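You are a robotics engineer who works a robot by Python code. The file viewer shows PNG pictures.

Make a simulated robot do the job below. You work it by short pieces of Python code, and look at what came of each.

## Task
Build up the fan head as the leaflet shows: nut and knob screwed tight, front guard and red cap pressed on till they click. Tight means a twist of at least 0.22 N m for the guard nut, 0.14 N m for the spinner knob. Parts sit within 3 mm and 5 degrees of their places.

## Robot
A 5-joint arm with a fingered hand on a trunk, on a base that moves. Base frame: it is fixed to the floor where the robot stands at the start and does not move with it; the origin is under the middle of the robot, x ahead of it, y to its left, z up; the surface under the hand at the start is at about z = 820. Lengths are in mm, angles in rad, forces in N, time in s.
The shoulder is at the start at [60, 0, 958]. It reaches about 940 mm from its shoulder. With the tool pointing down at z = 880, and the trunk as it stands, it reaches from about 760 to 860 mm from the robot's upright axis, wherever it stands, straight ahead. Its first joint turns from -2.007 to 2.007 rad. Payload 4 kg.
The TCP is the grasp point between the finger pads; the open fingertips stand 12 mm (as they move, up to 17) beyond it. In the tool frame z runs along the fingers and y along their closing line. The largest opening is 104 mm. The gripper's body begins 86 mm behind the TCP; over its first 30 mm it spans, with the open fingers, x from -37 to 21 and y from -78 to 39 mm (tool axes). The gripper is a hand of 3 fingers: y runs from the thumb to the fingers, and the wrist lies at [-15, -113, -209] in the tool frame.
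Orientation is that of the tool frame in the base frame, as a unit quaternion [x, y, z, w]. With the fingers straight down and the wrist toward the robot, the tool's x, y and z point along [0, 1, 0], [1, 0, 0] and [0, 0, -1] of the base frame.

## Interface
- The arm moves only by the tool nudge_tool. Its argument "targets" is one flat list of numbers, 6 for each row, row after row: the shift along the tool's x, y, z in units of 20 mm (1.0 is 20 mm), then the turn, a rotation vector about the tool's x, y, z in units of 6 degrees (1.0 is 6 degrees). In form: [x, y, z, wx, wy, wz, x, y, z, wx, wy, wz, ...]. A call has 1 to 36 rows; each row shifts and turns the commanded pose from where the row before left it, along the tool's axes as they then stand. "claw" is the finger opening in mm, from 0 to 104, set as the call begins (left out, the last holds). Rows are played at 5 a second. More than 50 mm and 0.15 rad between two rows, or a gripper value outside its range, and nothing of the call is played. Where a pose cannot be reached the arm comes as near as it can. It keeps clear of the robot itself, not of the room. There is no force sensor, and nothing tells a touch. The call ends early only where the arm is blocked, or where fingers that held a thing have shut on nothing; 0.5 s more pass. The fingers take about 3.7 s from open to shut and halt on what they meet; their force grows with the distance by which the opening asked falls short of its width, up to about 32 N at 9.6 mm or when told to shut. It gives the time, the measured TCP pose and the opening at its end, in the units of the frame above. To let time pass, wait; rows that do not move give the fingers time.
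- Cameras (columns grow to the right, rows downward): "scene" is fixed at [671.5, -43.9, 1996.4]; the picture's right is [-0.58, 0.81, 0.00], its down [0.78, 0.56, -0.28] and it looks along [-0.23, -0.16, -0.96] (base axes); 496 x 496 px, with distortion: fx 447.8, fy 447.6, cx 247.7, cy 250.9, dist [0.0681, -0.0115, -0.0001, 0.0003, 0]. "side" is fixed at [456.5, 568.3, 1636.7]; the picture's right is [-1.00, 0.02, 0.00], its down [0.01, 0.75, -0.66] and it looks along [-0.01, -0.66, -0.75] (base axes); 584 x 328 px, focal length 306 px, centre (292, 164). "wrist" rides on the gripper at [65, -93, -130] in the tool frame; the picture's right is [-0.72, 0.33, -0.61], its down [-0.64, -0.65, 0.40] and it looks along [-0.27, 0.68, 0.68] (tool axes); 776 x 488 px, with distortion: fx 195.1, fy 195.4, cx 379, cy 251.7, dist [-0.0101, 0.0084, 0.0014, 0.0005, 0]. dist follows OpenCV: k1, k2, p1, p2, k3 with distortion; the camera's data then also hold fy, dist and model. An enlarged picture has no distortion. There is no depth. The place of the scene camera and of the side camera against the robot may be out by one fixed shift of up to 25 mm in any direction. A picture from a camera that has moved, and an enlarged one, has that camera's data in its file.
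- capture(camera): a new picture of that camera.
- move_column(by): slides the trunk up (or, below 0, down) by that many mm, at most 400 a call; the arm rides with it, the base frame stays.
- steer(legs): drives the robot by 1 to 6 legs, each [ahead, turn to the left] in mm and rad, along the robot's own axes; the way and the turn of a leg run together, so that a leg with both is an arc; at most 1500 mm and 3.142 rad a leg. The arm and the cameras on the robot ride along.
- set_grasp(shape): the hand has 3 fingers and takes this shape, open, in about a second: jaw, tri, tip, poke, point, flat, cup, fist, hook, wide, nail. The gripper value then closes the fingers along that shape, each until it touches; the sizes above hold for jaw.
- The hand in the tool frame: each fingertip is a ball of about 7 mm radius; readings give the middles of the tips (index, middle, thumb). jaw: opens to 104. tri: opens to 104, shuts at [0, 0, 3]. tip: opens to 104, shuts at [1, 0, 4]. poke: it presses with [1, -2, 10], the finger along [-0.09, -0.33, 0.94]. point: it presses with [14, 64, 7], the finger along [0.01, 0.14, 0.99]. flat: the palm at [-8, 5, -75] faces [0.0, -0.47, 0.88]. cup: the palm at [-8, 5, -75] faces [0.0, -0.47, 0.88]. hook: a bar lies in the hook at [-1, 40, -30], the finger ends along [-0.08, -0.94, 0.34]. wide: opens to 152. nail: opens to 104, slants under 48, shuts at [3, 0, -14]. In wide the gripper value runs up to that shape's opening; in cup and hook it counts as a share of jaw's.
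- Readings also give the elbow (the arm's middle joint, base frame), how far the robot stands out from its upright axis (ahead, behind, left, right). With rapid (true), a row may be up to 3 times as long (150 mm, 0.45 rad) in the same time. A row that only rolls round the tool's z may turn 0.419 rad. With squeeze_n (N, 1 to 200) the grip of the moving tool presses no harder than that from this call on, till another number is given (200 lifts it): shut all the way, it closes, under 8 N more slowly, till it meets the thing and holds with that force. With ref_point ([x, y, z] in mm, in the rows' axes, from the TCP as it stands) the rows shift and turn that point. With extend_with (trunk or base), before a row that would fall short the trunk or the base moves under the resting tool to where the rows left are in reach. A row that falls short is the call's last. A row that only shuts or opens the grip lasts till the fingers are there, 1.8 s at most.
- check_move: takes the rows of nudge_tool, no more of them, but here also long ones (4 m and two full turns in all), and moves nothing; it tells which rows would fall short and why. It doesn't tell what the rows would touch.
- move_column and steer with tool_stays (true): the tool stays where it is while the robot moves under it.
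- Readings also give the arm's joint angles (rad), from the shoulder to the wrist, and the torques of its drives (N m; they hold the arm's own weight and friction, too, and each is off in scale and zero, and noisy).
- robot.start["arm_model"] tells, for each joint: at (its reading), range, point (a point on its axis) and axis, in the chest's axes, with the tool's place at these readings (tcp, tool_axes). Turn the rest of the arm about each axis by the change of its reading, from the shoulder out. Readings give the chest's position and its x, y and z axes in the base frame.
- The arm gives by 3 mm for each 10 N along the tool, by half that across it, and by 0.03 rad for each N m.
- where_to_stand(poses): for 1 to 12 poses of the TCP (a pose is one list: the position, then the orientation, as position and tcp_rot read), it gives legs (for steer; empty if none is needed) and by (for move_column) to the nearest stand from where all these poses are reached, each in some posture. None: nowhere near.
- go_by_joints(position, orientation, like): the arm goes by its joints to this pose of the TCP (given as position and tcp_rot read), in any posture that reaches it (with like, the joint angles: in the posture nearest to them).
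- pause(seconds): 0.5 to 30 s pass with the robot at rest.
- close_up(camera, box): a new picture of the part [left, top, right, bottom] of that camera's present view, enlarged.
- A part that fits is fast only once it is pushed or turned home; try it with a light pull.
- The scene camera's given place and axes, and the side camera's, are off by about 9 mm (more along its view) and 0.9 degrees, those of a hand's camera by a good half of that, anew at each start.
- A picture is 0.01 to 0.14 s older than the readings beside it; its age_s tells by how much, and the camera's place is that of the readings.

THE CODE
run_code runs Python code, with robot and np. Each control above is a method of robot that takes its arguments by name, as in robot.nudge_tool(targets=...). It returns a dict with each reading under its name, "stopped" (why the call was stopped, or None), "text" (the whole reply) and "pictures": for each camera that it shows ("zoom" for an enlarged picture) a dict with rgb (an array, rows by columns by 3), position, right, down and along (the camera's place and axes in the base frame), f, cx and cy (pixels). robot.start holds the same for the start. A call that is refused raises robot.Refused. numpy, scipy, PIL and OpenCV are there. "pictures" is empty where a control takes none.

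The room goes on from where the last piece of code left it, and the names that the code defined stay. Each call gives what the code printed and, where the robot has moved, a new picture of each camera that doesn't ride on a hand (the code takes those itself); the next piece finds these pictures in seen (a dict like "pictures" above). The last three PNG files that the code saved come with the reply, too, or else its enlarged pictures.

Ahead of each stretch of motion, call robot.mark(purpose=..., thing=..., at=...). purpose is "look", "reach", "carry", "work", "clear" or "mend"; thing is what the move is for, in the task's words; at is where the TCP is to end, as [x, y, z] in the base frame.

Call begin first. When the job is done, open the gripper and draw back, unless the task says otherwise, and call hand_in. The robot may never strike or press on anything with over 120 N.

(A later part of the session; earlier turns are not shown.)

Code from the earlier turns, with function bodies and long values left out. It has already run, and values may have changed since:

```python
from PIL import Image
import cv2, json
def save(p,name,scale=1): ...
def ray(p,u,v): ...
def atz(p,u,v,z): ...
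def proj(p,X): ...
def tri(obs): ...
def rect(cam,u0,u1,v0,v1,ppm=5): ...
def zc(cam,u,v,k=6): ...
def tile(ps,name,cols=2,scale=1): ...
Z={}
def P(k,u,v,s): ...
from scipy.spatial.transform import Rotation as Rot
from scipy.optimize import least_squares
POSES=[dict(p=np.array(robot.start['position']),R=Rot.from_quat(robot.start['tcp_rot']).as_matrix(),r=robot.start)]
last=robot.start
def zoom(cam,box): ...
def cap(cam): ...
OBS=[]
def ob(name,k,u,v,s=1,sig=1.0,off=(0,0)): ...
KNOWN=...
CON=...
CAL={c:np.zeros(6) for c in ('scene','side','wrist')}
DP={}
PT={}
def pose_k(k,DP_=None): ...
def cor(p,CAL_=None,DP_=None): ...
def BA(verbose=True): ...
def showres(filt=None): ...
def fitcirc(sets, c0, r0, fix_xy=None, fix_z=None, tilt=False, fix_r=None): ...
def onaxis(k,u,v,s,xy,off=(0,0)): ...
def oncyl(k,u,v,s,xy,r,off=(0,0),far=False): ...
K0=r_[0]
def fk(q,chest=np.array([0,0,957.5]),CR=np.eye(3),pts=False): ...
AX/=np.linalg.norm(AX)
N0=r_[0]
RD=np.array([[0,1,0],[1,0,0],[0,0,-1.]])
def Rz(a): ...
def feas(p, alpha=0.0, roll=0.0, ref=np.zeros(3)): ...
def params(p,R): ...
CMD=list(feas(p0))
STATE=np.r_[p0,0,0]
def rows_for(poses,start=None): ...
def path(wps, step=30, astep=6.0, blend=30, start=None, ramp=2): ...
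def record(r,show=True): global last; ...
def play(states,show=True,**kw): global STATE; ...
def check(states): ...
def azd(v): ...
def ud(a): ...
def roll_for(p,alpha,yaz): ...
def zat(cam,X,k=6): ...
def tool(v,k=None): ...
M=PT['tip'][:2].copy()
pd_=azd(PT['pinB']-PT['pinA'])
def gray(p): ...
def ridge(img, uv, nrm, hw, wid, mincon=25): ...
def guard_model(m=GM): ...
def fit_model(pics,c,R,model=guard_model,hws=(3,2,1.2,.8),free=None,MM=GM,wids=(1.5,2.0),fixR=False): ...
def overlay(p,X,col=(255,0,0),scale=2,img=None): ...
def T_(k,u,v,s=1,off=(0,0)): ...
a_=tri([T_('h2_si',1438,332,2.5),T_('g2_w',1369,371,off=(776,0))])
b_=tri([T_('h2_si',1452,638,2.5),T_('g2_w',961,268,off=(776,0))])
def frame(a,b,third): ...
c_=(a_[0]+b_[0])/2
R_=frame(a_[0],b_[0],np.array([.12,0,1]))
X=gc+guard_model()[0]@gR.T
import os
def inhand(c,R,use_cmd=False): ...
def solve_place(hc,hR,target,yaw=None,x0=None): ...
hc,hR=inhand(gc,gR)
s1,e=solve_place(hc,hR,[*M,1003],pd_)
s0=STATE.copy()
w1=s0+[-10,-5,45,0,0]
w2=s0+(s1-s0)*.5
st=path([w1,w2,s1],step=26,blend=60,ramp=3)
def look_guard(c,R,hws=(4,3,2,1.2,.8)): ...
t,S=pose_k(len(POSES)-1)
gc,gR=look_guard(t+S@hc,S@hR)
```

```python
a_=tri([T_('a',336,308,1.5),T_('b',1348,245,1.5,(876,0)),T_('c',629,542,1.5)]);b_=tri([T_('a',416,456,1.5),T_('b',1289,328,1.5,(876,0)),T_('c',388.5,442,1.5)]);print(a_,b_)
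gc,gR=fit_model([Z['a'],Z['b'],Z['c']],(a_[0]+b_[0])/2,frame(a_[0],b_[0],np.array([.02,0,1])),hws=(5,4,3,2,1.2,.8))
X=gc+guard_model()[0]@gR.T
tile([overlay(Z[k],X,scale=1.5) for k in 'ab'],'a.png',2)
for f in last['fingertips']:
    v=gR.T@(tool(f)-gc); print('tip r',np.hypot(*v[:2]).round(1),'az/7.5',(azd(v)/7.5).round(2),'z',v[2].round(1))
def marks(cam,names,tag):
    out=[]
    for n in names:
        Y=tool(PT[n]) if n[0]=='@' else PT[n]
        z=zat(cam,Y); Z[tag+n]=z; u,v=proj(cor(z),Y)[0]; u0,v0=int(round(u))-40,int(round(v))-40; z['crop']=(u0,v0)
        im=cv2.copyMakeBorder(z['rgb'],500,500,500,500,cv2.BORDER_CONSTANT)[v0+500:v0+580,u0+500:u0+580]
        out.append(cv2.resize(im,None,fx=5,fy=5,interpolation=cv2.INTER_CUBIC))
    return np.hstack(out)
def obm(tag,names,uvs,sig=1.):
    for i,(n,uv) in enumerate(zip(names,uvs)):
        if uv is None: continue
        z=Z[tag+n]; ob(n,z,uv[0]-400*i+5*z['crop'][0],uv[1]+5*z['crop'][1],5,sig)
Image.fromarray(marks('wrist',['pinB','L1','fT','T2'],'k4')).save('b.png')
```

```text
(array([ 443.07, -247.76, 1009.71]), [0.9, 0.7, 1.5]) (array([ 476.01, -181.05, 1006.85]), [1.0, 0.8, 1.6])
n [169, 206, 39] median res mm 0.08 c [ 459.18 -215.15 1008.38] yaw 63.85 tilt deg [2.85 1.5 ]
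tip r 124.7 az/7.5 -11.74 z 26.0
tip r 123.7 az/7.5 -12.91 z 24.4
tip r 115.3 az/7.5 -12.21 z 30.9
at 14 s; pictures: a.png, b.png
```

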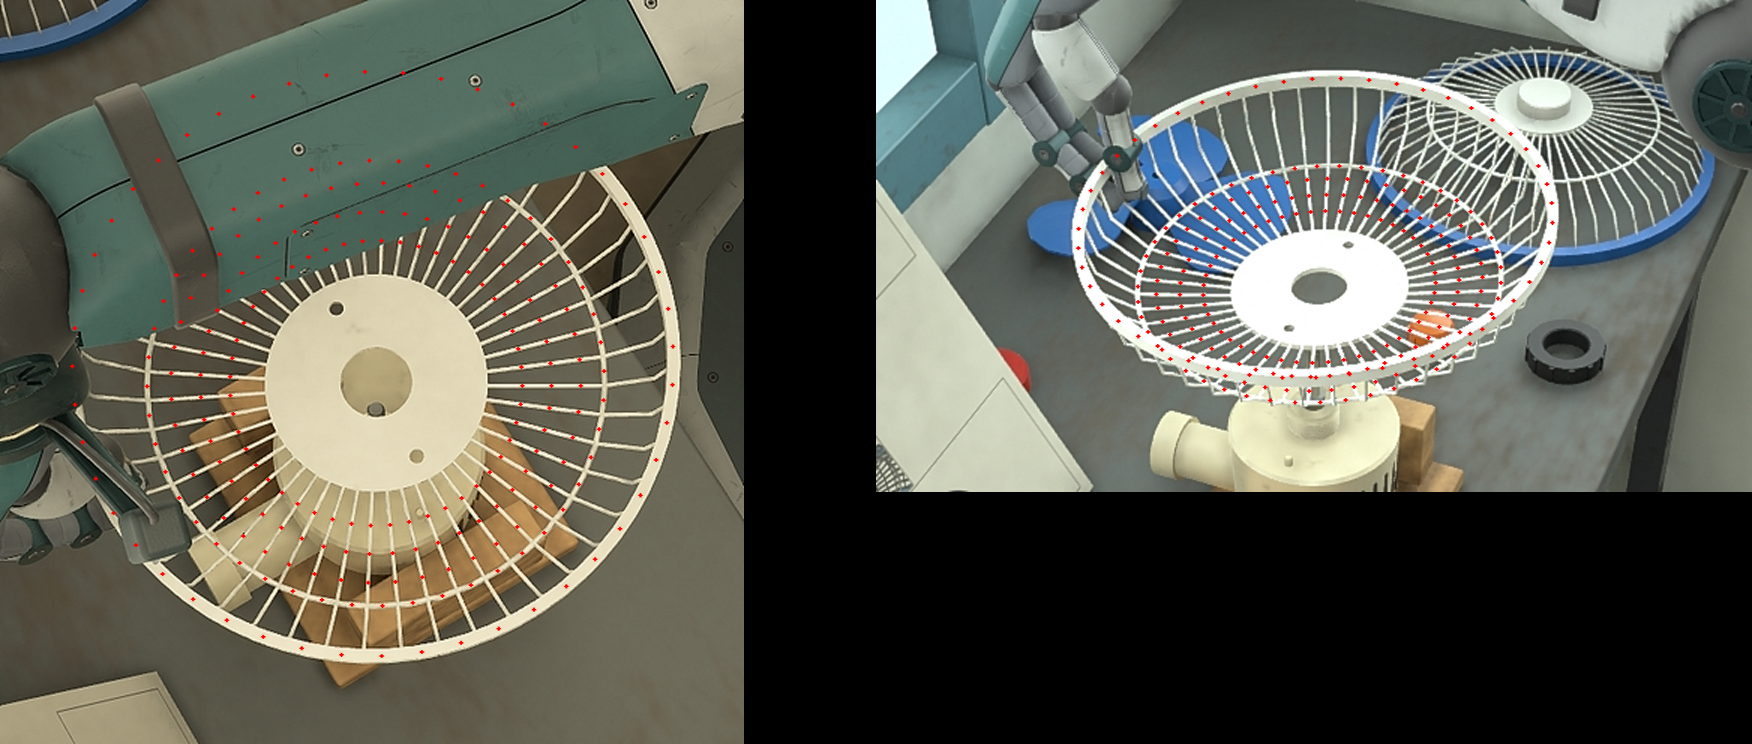

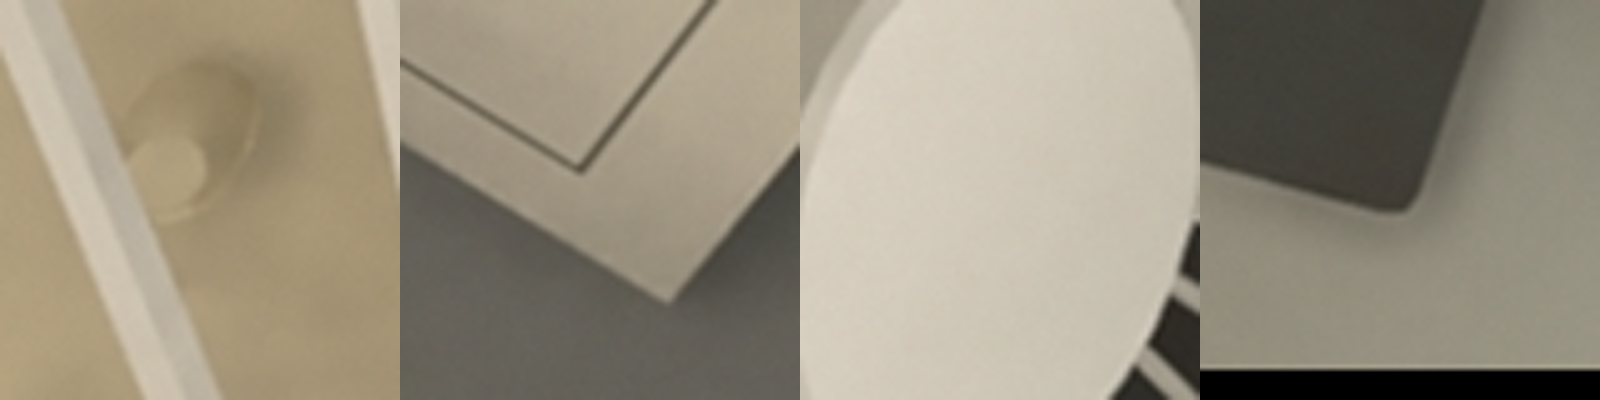

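```python
obm('k4',['pinB','L1','fT','T2'],[(165,173),(581,171),(1002,200),(1404,206)],1.2)
ob('g4A','a',336,308,1.5);ob('g4A','b',1348,245,1.5,off=(876,0));ob('g4A','c',629,542,1.5)
ob('g4B','a',416,456,1.5);ob('g4B','b',1289,328,1.5,off=(876,0));ob('g4B','c',388.5,442,1.5)
import inspect
_c=BA.__code__
def BA(verbose=True):
    names=sorted({o[0] for o in OBS}); ks=sorted({o[1]['k'] for o in OBS if o[0][0]=='@' or o[1]['cam']=='wrist'})
    for n in names:
        if n in PT: continue
        if n in KNOWN: PT[n]=KNOWN[n][0].astype(float); continue
        oo=[o for o in OBS if o[0]==n]
        if n[0]=='@':
            A=np.zeros((3,3));b=np.zeros(3)
            for o in oo:
                t,R=pose_k(o[1]['k']);c,d=ray(cor(o[1]),o[2],o[3]);c=R.T@(c-t);d=R.T@d;M_=np.eye(3)-np.outer(d,d);A+=M_;b+=M_@c
            PT[n]=np.linalg.solve(A+1e-6*np.eye(3),b)
        else: PT[n]=tri([(cor(o[1]),o[2],o[3]) for o in oo])[0]
    x0=np.r_[CAL['scene'],CAL['side'],CAL['wrist'],np.concatenate([DP.get(k,np.zeros(6)) for k in ks]),np.concatenate([PT[n] for n in names])]
    def unpack(x):
        C={'scene':x[:6],'side':x[6:12],'wrist':x[12:18]}
        D={k:x[18+6*i:24+6*i] for i,k in enumerate(ks)}; b=18+6*len(ks)
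        return C,D,{n:x[b+3*i:b+3*i+3] for i,n in enumerate(names)}
    def res(x):
        C,D,X=unpack(x); r=[]; cache={}; pk={k:pose_k(k,D) for k in ks}
        for n,p,u,v,sg in OBS:
            if id(p) not in cache: cache[id(p)]=cor(p,C,D)
            Y=X[n]
            if n[0]=='@': t,R=pk[p['k']]; Y=t+R@Y
            r+=list((proj(cache[id(p)],Y)[0]-[u,v])/sg)
        for n,(y,s) in KNOWN.items():
            if n in X: r+=list((X[n]-y)/s)
        r+=[f(X) for f in CON]
        for c in ('scene','side'): r+=list(C[c][:3]/25)+list(C[c][3:]/20)
        r+=list((C['scene'][:3]-C['side'][:3])/15)
        r+=list(C['wrist'][:3]/6)+list(C['wrist'][3:]/10)
        for k in ks: r+=list(D[k][:3]/.9)+list(D[k][3:]/4)
        return np.array(r)
    s=least_squares(res,x0,max_nfev=5); s=least_squares(res,s.x,loss='soft_l1',f_scale=2,max_nfev=5)
    C,D,X=unpack(s.x); CAL.update(C);DP.update(D);PT.update(X)
    cov=np.linalg.pinv(s.jac.T@s.jac); sd=unpack(np.sqrt(np.diag(cov))); r=res(s.x)
    print('cost',s.cost,'n',len(r)-len(x0))
    for c in CAL: print(c,CAL[c],sd[0][c])
    if verbose:
        for n in names:
            if n[0]!='@': print(n,X[n],sd[2][n],end=' | ')
        print({k:D[k] for k in ks})
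    for i,o in enumerate(OBS):
        if np.hypot(*r[2*i:2*i+2])>2.5: print('big',o[0],o[1]['cam'],o[1]['k'],r[2*i:2*i+2]*o[4])
BA()
M=PT['tip'][:2].copy(); pd_=azd(PT['pinB']-PT['pinA']); ZM=PT['tip'][2]-68.8; print(M,pd_,'motor face',ZM)
gc,gR=fit_model([Z['a'],Z['b']],gc,gR,hws=(3,2,1.2,.8))
fit_model([Z['c']],gc,gR,hws=(3,2,1.2,.8),wids=(1.8,2.3))
gc,gR=fit_model([Z['a'],Z['b'],Z['c']],gc,gR,hws=(2,1.2,.8),wids=(1.7,2.2))
hc,hR=inhand(gc,gR,True)
s1,e=solve_place(hc,hR,[*M,ZM+20.5],pd_);print(s1,e)
```

```text
cost 16.164389587564855 n 91
scene [  5.14  11.97 -12.67 -24.71  11.5   -2.44] [3.71 3.03 2.51 2.82 3.81 2.74]
side [  1.74  12.67  -3.19  -3.24 -16.2   -1.75] [3.85 2.33 3.03 2.72 3.94 2.31]
wrist [ 5.79  1.53  1.09 10.22  2.07 -6.59] [0.82 0.93 1.37 4.32 3.5  3.12]
L1 [ 610.06 -242.51  831.45] [1.13 1.28 1.67] | L2 [ 649.92 -259.66  905.76] [1.02 1.25 1.57] | L3 [ 730.75 -294.19 1059.11] [0.97 1.31 1.41] | T1 [525.44 314.95 818.78] [1.68 1.64 2.71] | T2 [  98.23 -694.94  818.86] [2.98 3.53 2.75] | T3 [ 550.74 -886.67  818.86] [2.82 4.14 2.9 ] | W1 [ 451.38 -816.4   925.82] [2.47 4.22 3.68] | bT [ 575.83 -539.19  854.64] [1.74 2.25 2.38] | capT [ 676.9  -350.08  833.88] [1.42 1.59 2.89] | fT [ 293.07 -602.29  877.32] [2.1  2.66 2.23] | g4A [ 443.73 -247.86 1009.55] [1.04 1.3  1.54] | g4B [ 476.39 -181.35 1006.44] [0.92 1.21 1.47] | hA [582.27  73.08 824.04] [1.05 1.18 1.78] | hB [579.53 147.07 824.05] [1.15 1.19 1.78] | pinA [ 449.59 -246.48  915.02] [1.   1.34 1.51] | pinB [ 478.24 -178.29  915.08] [0.89 1.23 1.5 ] | tip [ 463.93 -212.42  980.58] [0.9  1.26 1.45] | {0: array([ 0.42,  0.93, -0.  , -1.04, -0.52, -0.76]), 1: array([ 0.26,  0.05,  0.05,  0.4 , -0.03,  1.22]), 4: array([-0.74, -1.05, -0.1 ,  1.07, -0.06,  0.11])}
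[ 463.93 -212.42] 67.20622766042705 motor face 911.776816911644
n [169, 205] median res mm 0.087 c [ 460.01 -214.76 1008.23] yaw 63.9 tilt deg [2.76 1.45]
n [153] median res mm 0.033 c [ 459.94 -214.59 1007.67] yaw 63.87 tilt deg [2.85 1.37]
n [169, 206, 153] median res mm 0.107 c [ 460.04 -214.76 1008.13] yaw 63.91 tilt deg [2.78 1.45]
[ 576.18 -259.81  960.83   29.08    0.3 ] [ 1.4   2.57 -0.03]
at 14 s; pictures: none, as the robot has not moved
```

```python
w1=s1.copy(); w1[2]=STATE[2]-20
play(path([w1,s1],step=14,blend=15))
gc,gR=look_guard(CMD[0]+CMD[1]@hc,CMD[1]@hR)
print('off',gc[:2]-M,'yaw off',azd(gR[:,0])-pd_,'h',gc[2]-ZM)
```

```text
k 5 t 15.5 stopped None pos [ 575.7 -261.   960.7] err [-0.48 -1.19 -0.13] rot err mrad [0.75 2.51 0.58] w 0.7 
  tips [[5.1, 4.1, 3.4], [-11.9, 4.2, 3.3], [-0.8, -6.2, 2.3]] q [0.496, 0.607, 0.0, 1.112, 0.0, 1.286, 0.002] tau [0.54, -20.78, 0.24, -7.21, 0.01, 0.03, 0.02] chest [-0.0, -0.0, 957.5]
n [167, 214, 156] median res mm 0.149 c [ 465.19 -210.66  931.37] yaw 65.13 tilt deg [2.09 4.42]
off [1.26 1.76] yaw off -2.0758989401797407 h 19.595366234350536
at 16 s; pictures: scene, side, a.png, b.png
```

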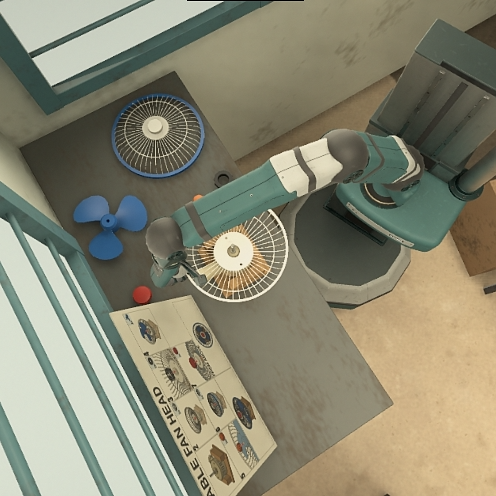

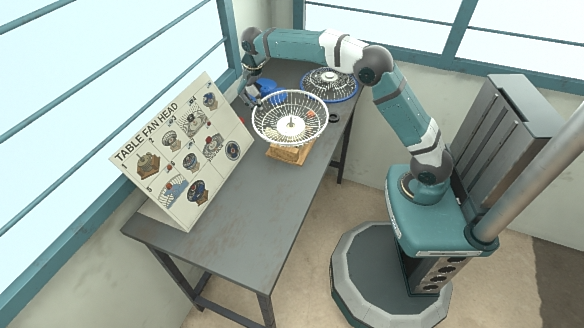

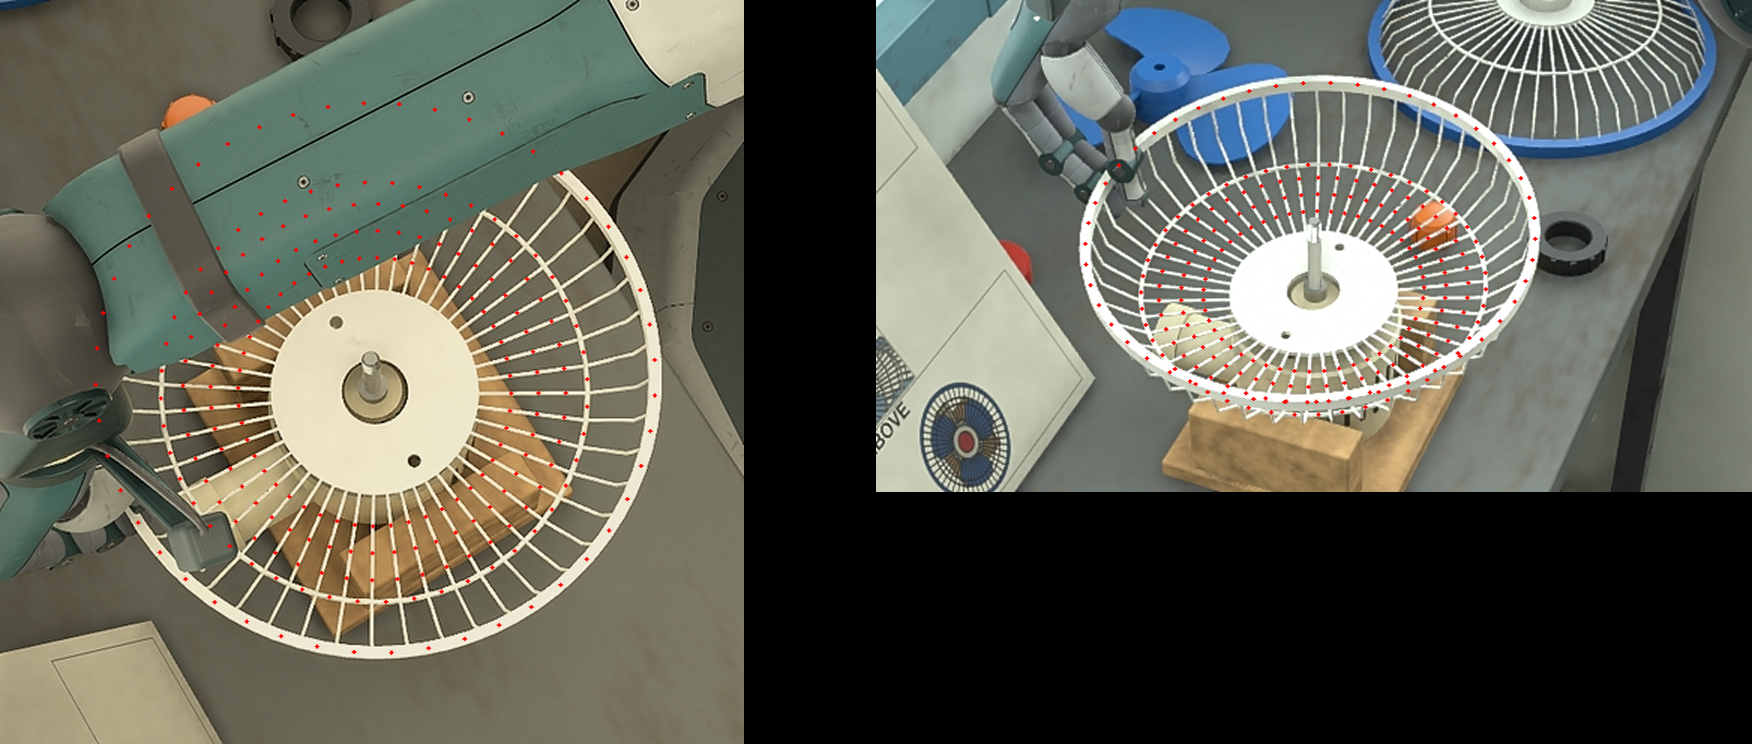

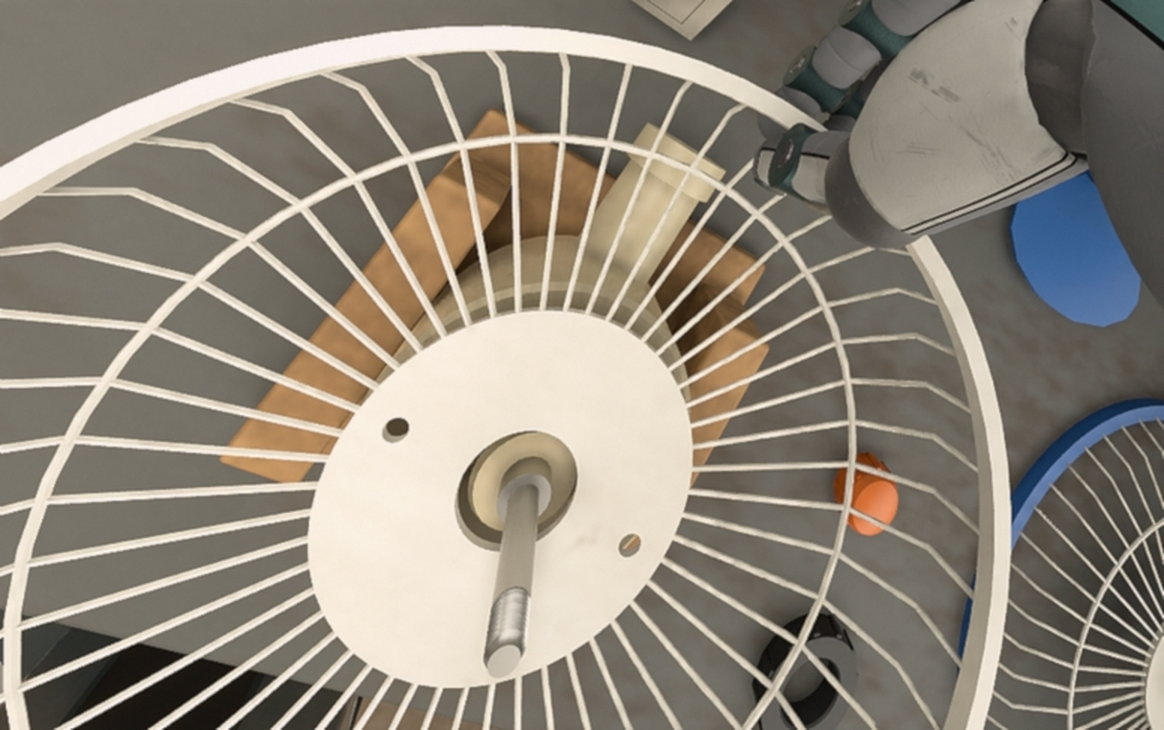

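```python
ob('tip','c',504,660,1.5)
hc,hR=inhand(gc,gR,True)
s1,e=solve_place(hc,hR,[*M,ZM+18.5],pd_+.4);print(s1,e)
s2=s1-[0,0,12,0,0]
play([s1,s1-[0,0,1,0,0],s1-[0,0,4,0,0],s1-[0,0,7,0,0],s1-[0,0,10,0,0],s2])
gc,gR=look_guard(CMD[0]+CMD[1]@hc,CMD[1]@hR)
print('off',gc[:2]-M,'yaw off',azd(gR[:,0])-pd_,'h',gc[2]-ZM)
tile([zat('scene',gc),zat('wrist',gc,4)],'c.png',2,1.2)
```

```text
[ 577.18 -256.81  958.67   29.56   -1.72] [ 2.44  4.53 -0.05]
k 6 t 17.1 stopped None pos [ 576.  -258.6  947.2] err [-1.18 -1.79  0.53] rot err mrad [-0.71  0.01  2.36] w 0.7 
  tips [[6.7, 4.6, 3.6], [-11.9, 4.2, 3.3], [-0.8, -6.2, 2.3]] q [0.487, 0.616, 0.0, 1.136, 0.0, 1.258, -0.033] tau [-0.11, -19.95, 0.11, -6.42, 0.03, 0.62, 0.07] chest [0.2, -0.1, 957.5]
n [157, 215, 76] median res mm 0.125 c [ 464.18 -212.16  920.48] yaw 68.18 tilt deg [2.9  3.15]
off [0.26 0.25] yaw off 0.9754207295427904 h 8.700544627050817
at 17 s; pictures: scene, side, a.png, b.png, c.png
```

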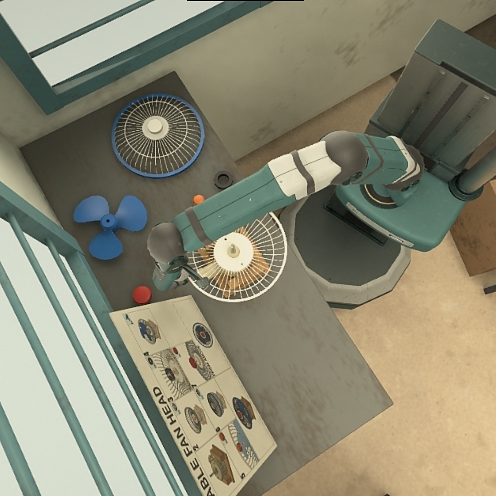

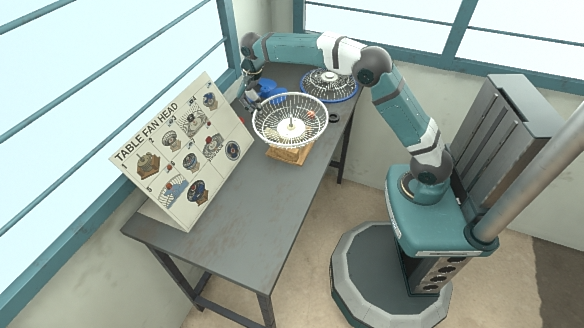

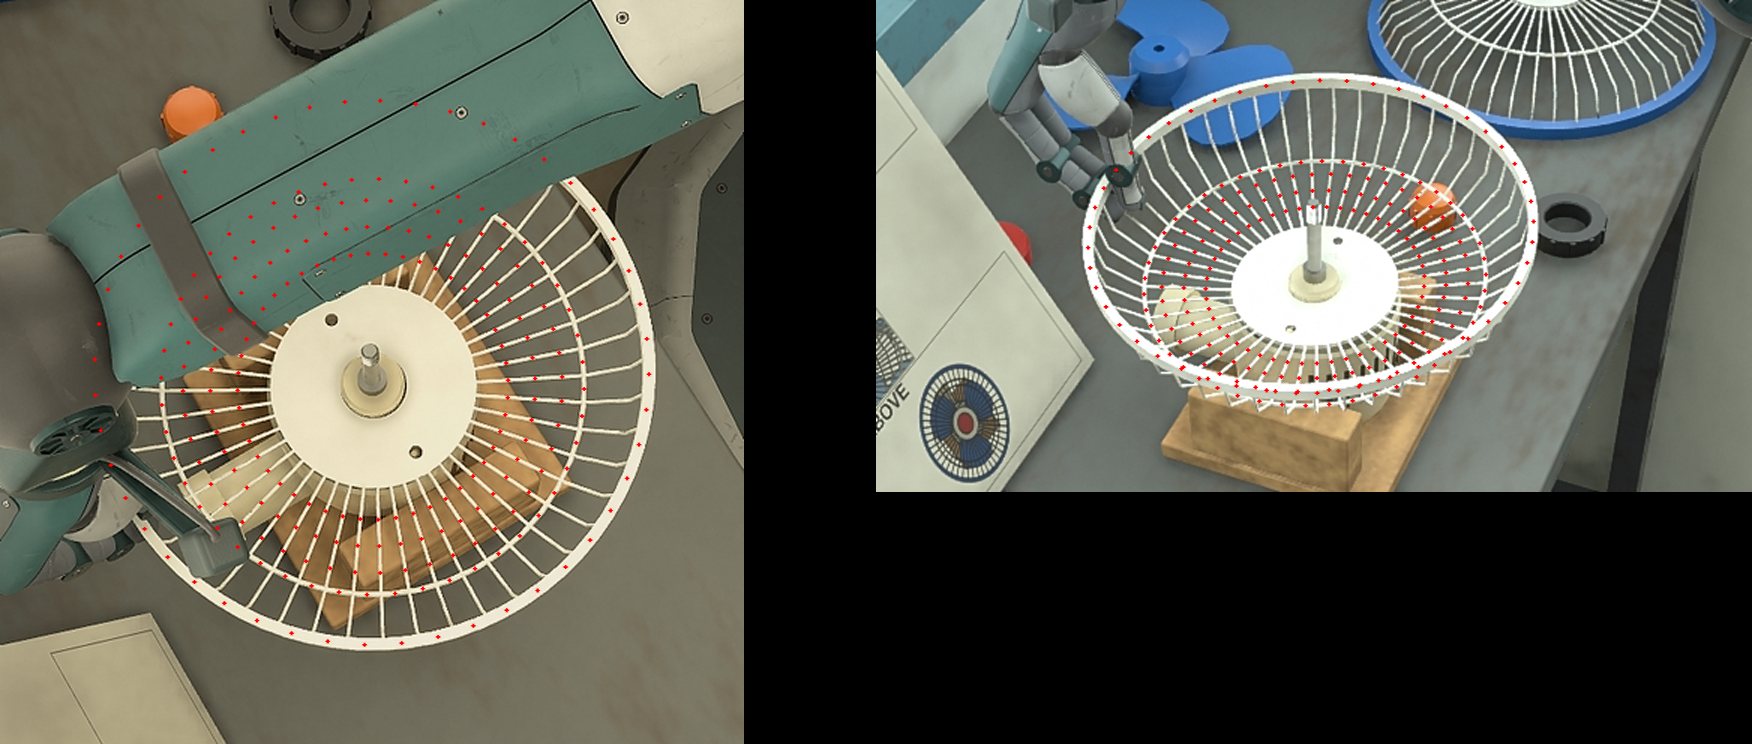

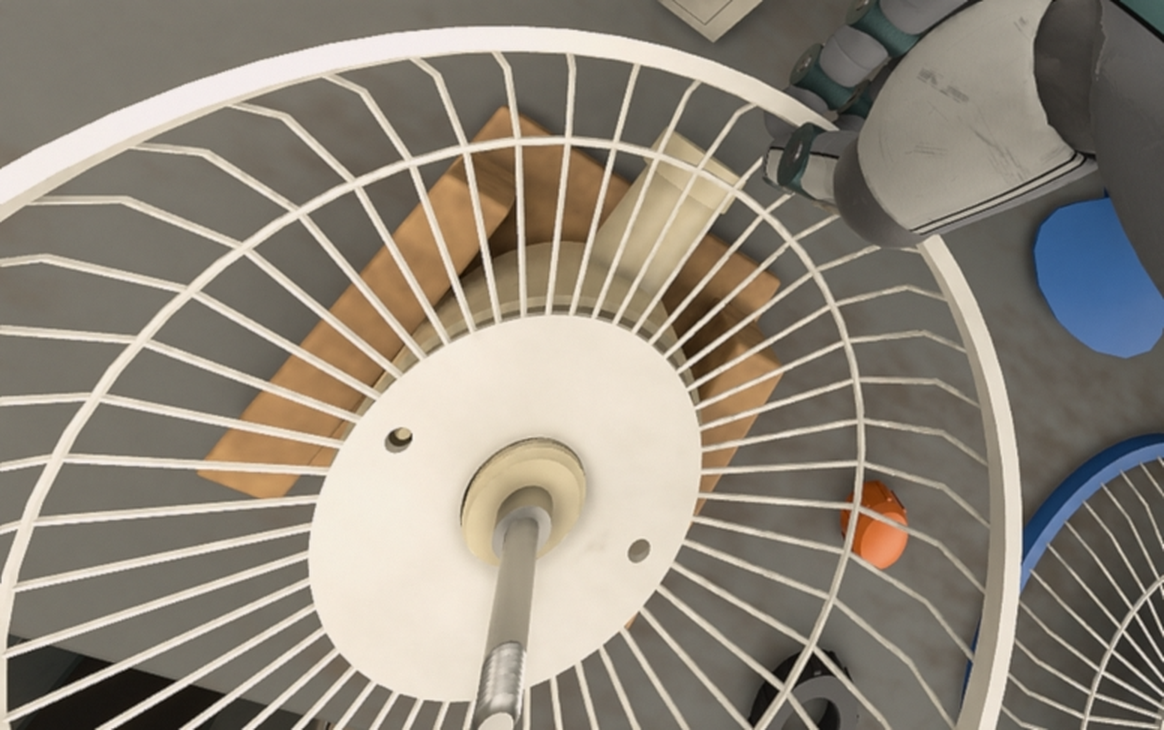

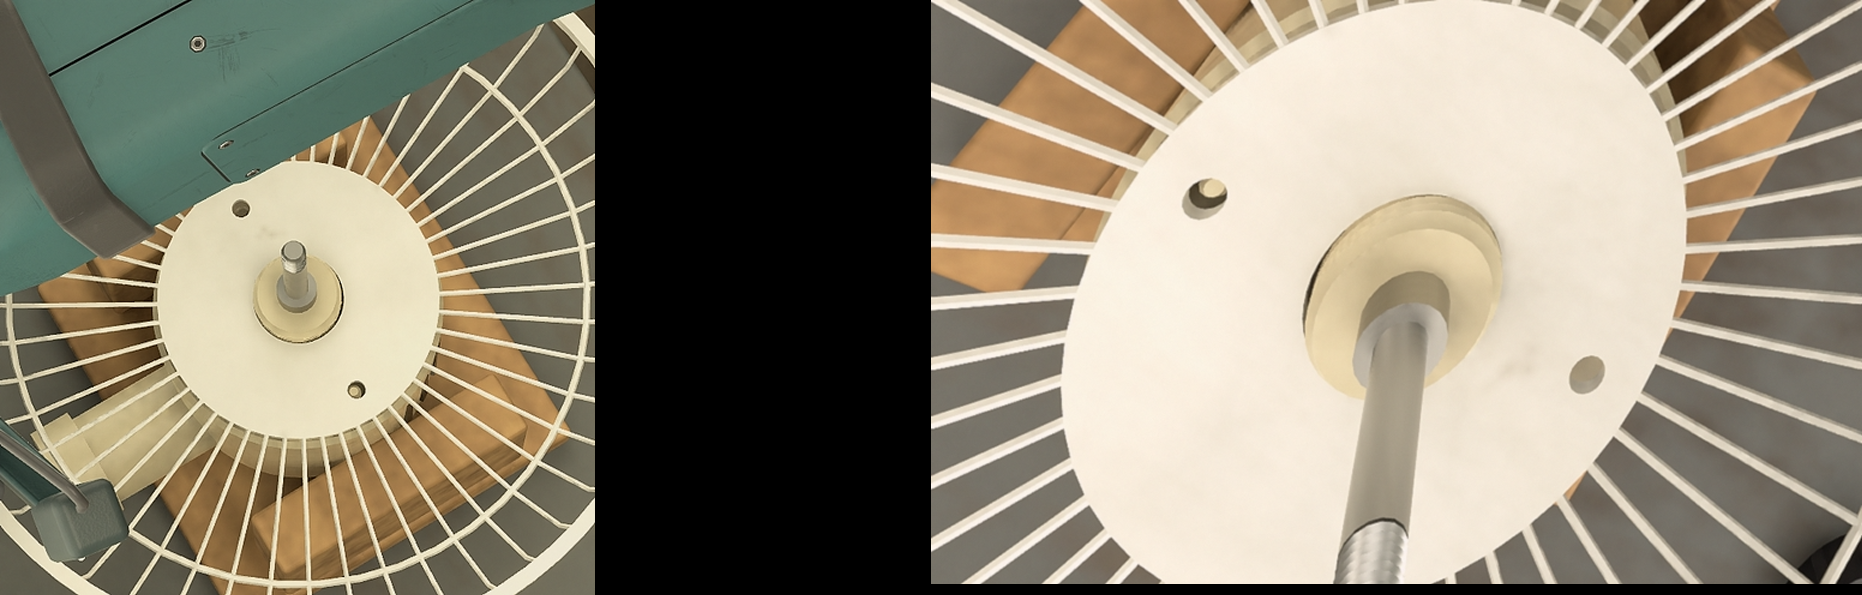

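```python
s1=STATE.copy(); d=np.r_[s1[:2]-M,0]; s1[:2]=M+(Rz(np.radians(-.8))@d)[:2]; s1[2]-=1; s1[4]+=.7; s1[3]-=.7
play([(STATE+s1)/2,s1])
gc,gR=look_guard(gc,gR,hws=(3,2,1.2,.8))
print('off',gc[:2]-M,'yaw off',azd(gR[:,0])-pd_,'h',gc[2]-ZM)
if abs(azd(gR[:,0])-pd_)<.7:
    robot.mark(purpose='clear',thing='rear guard',at=[float(STATE[0]),float(STATE[1]),1020.])
    play([STATE],claw=30)
    gc,gR=look_guard(np.r_[M,ZM+3],Rz(np.radians(pd_)))
    print('off',gc[:2]-M,'yaw off',azd(gR[:,0])-pd_,'h',gc[2]-ZM)
tile([zat('scene',gc),zat('wrist',gc,4)],'c.png',2,1.2)
```

```text
k 7 t 18.0 stopped None pos [ 577.  -260.7  947.6] err [ 0.45 -2.31  1.93] rot err mrad [0.89 0.95 6.16] w 0.7 
  tips [[5.7, 4.0, 3.1], [-11.9, 4.2, 3.3], [-0.9, -7.2, 2.0]] q [0.492, 0.607, 0.0, 1.154, 0.0, 1.241, -0.026] tau [0.75, -19.25, 0.0, -6.0, 0.01, 0.74, -0.03] chest [0.3, -0.1, 957.5]
n [159, 215, 105] median res mm 0.123 c [ 463.79 -212.24  920.28] yaw 67.24 tilt deg [3.35 3.02]
off [-0.13  0.18] yaw off 0.03636666461443383 h 8.499694198917382
k 8 t 19.5 stopped None pos [ 575.4 -259.4  946. ] err [-1.15 -1.01  0.33] rot err mrad [0.89 0.95 6.16] w 28.8 
  tips [[6.4, 22.0, 3.8], [-11.3, 21.6, 4.7], [-0.2, -23.3, 3.4]] q [0.49, 0.606, 0.0, 1.159, 0.0, 1.237, -0.024] tau [0.54, -19.48, 0.06, -7.1, -0.01, -0.15, 0.01] chest [-0.1, 0.1, 957.5]
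n [160, 209, 65] median res mm 0.118 c [ 464.23 -212.3   913.49] yaw 68.01 tilt deg [-0.13 -0.19]
off [0.3  0.11] yaw off 0.8032659121119252 h 1.7108043022736865
at 19 s; pictures: scene, side, a.png, b.png, c.png
```

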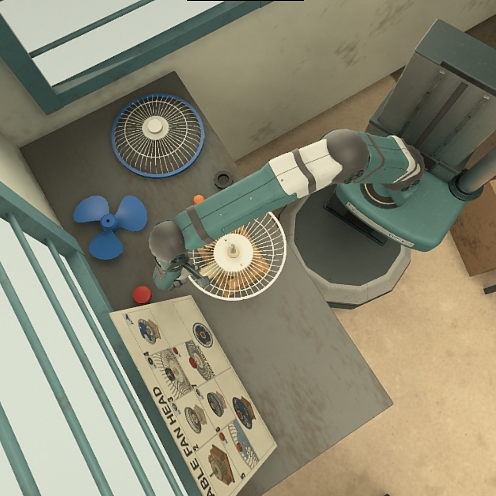

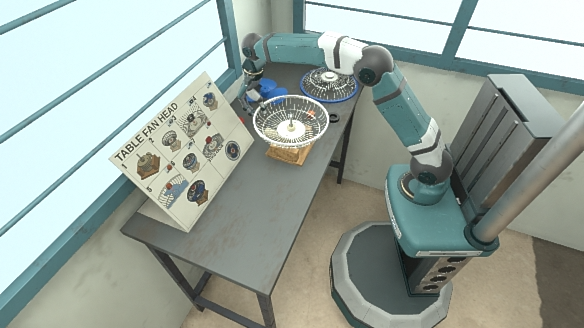

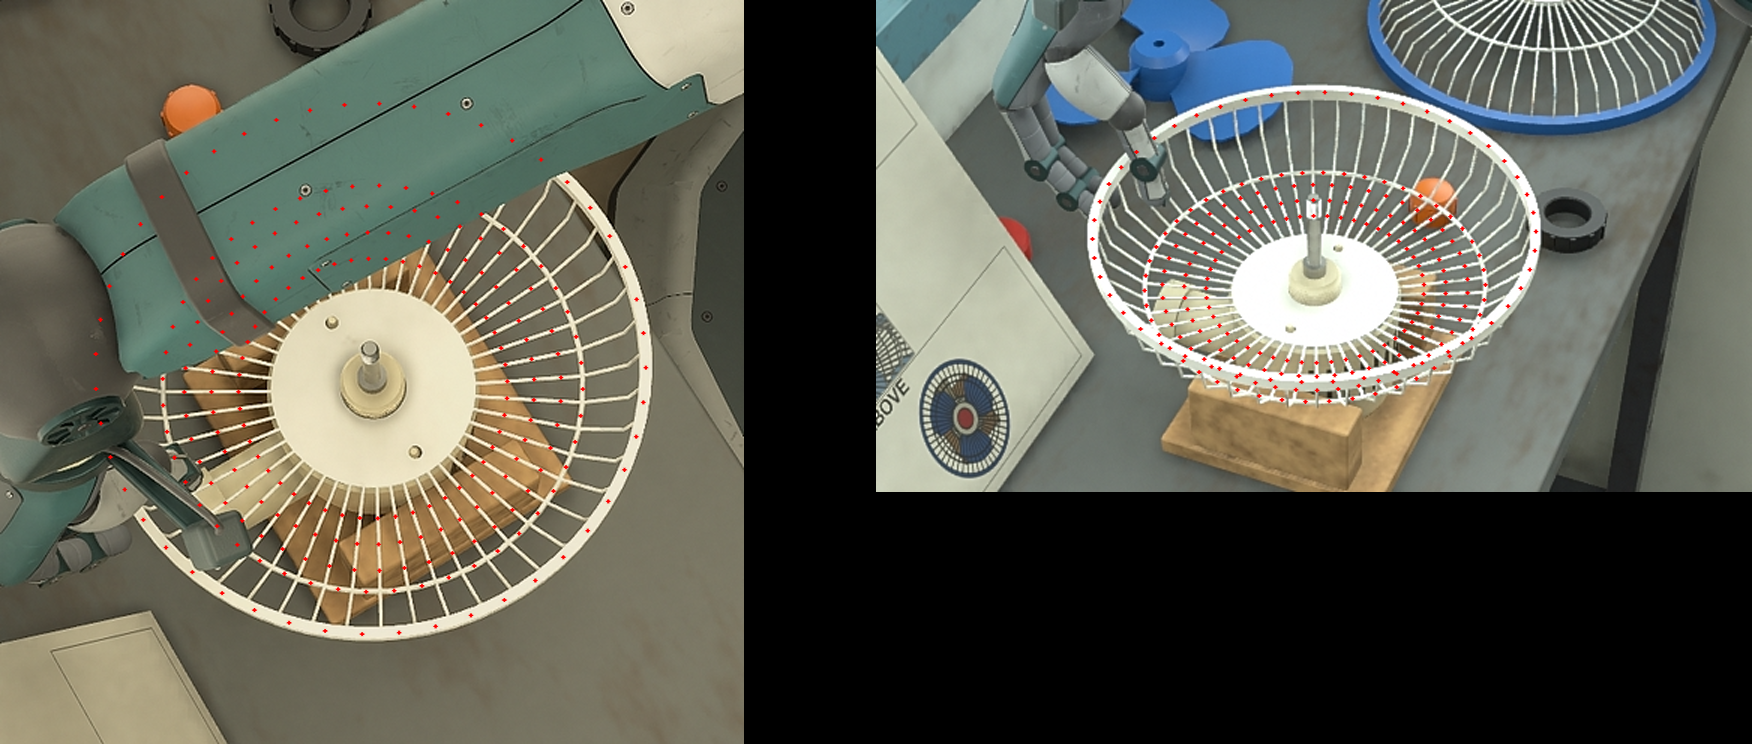

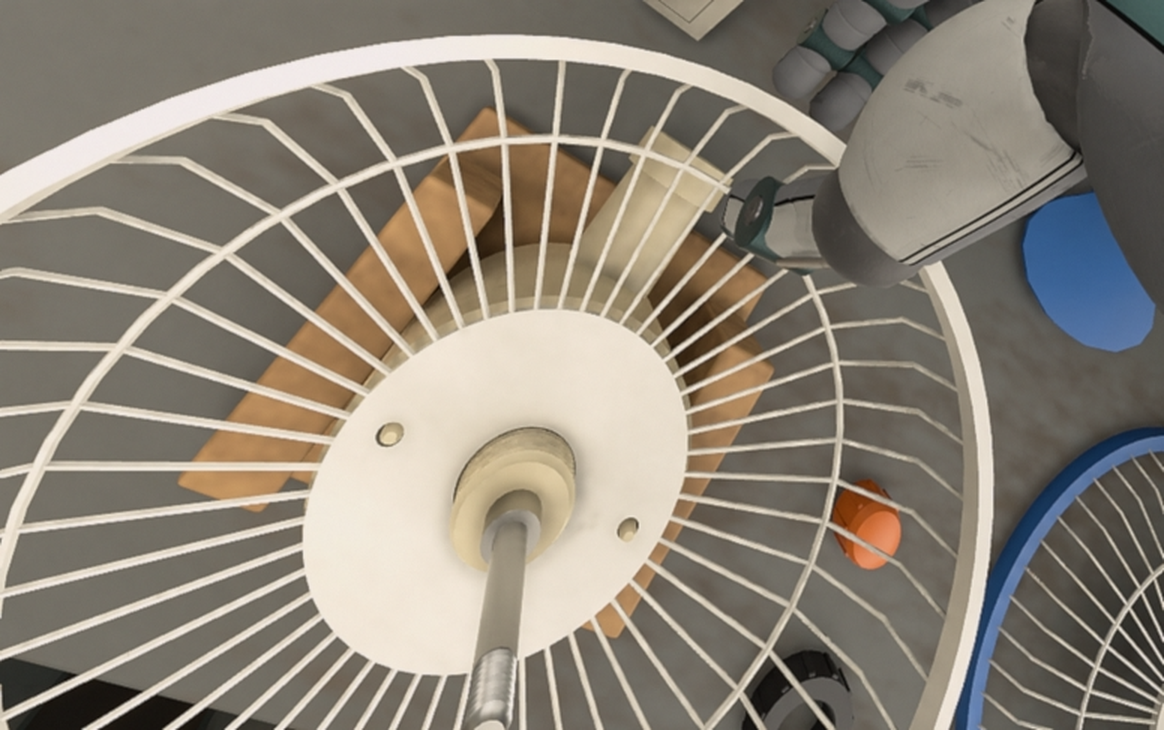

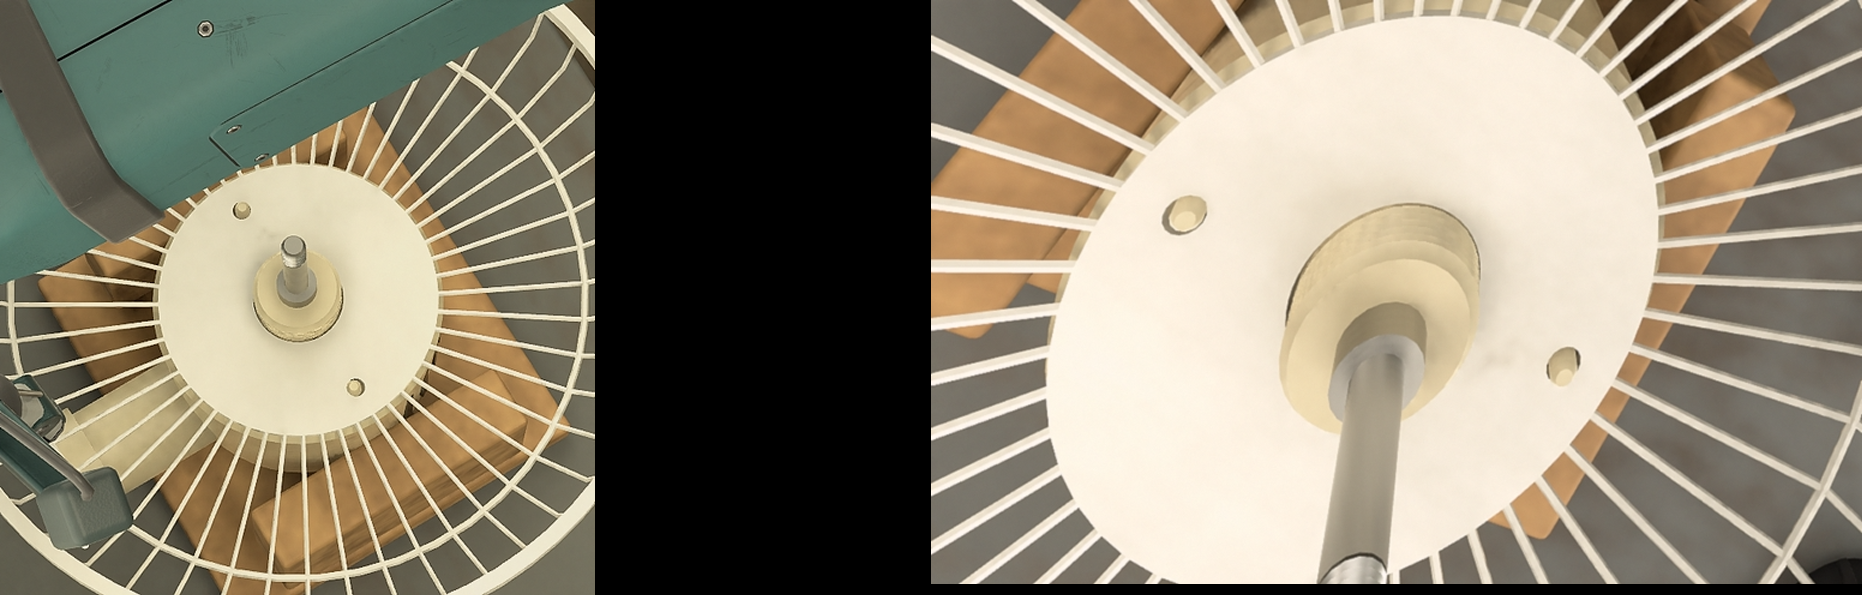

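```python
GC=gc.copy(); GR=gR.copy()
def refit_small():
    global N0,K0
    r1=fitcirc([('n_sc',[(521,362),(742,366),(632,261),(630,468)],2),('n_si',[(643,328),(793,333),(718,281),(718,379)],2)],N0,25)
    r2=fitcirc([('n_sc',[(560,364),(702,364),(631,297),(630,429)],2),('n_si',[(670,330),(767,331),(718,299),(718,362)],2)],N0,16)
    N0=(r1[0]+r2[0])/2
    r3=fitcirc([('n_si',[(412,287),(490,289),(451,263),(451,313)],2),('n1_sc',[(278,606),(393,607),(335,553),(336,661)],2)],K0,13);K0=r3[0]
    print(r1,r2,r3,oncyl('n_si',712,412,2,N0[:2],25.2),oncyl('n_si',452,362,2,K0[:2],15.4))
refit_small()
def ar(phi,beta=0.):
    R=Rot.from_rotvec([0,np.radians(beta),0]).as_matrix()@RD@Rot.from_rotvec([0,np.radians(phi),0]).as_matrix()
    a=R@AX; psi=-np.arctan2(a[1],a[0]); R0=Rz(psi)@R; a=R0@AX
    al=np.arctan2(AX[1],AX[2])-np.arctan2(a[0],-a[2])
    Q=(Rot.from_rotvec([0,al,0]).as_matrix()@RD).T@R0
    return np.degrees(al),np.degrees(Rot.from_matrix(Q).as_rotvec()@AX),np.degrees(psi)
JREF=np.array([-1.5,0.2,3.8])
def gstate(c,phi=0.,beta=0.,ref=JREF):
    a,r,_=ar(phi,beta); p,R=feas(c,a,r,ref=ref); return np.r_[p,a,r]
print([np.round(ar(f),1) for f in (-30,0,15,30,40)])
s1=gstate([*N0[:2],858])
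robot.mark(purpose='clear',thing='rear guard',at=[float(STATE[0]),float(STATE[1]),1015.])
st=path([STATE+[0,0,78,-4,0],[s1[0]+2,s1[1]-8,1024,0,0],s1],step=30,blend=40)
check(st)
play(st[:4],claw=72,show=False)
robot.mark(purpose='reach',thing='guard nut',at=[float(s1[0]),float(s1[1]),834.])
play(st[4:])
Z['n2_w']=zat('wrist',N0,4); Z['k2_w']=zat('wrist',K0,6);Z['n2_si']=zat('side',N0+[0,0,20],6)
tile([Z['n2_w'],Z['k2_w']],'a.png',2); save(Z['n2_si'],'b.png',2)
```

```text
(array([ 296.08, -370.44,  835.64]), 25.32, array([0., 0., 1.]), 0.27) (array([ 295.71, -370.93,  834.83]), 16.28, array([0., 0., 1.]), 0.11) (array([ 384.5 , -388.12,  840.29]), 13.05, array([0., 0., 1.]), 0.05) [ 299.1  -345.69  820.99] [ 384.22 -372.72  821.  ]
[array([ -9.2, -43.8,  33.6]), array([-0.,  0., -0.]), array([ -2.5,  24. , -19. ]), array([ -9.2,  43.8, -33.6]), array([-15.3,  54.4, -40.5])]
21 rows: every row is in reach
fingertips at the last pose, as now bent (base frame): [[313.0, -388.0, 859.0], [299.0, -396.0, 859.0], [285.0, -352.0, 860.0]]
k 10 t 24.5 stopped None pos [ 296.8 -370.5  863. ] err [-0.28 -0.75  1.2 ] rot err mrad [-0.54  1.94  0.95] w 70.2 
  tips [[6.3, 43.4, 4.3], [-10.6, 42.8, 3.8], [0.1, -44.3, 2.7]] q [1.037, 0.035, 0.0, 2.323, 0.0, 0.138, -0.003] tau [0.35, -9.46, 0.2, -5.97, 0.04, -0.61, 0.07] chest [-0.0, -0.0, 957.5]
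at 25 s; pictures: scene, side, a.png, b.png
```

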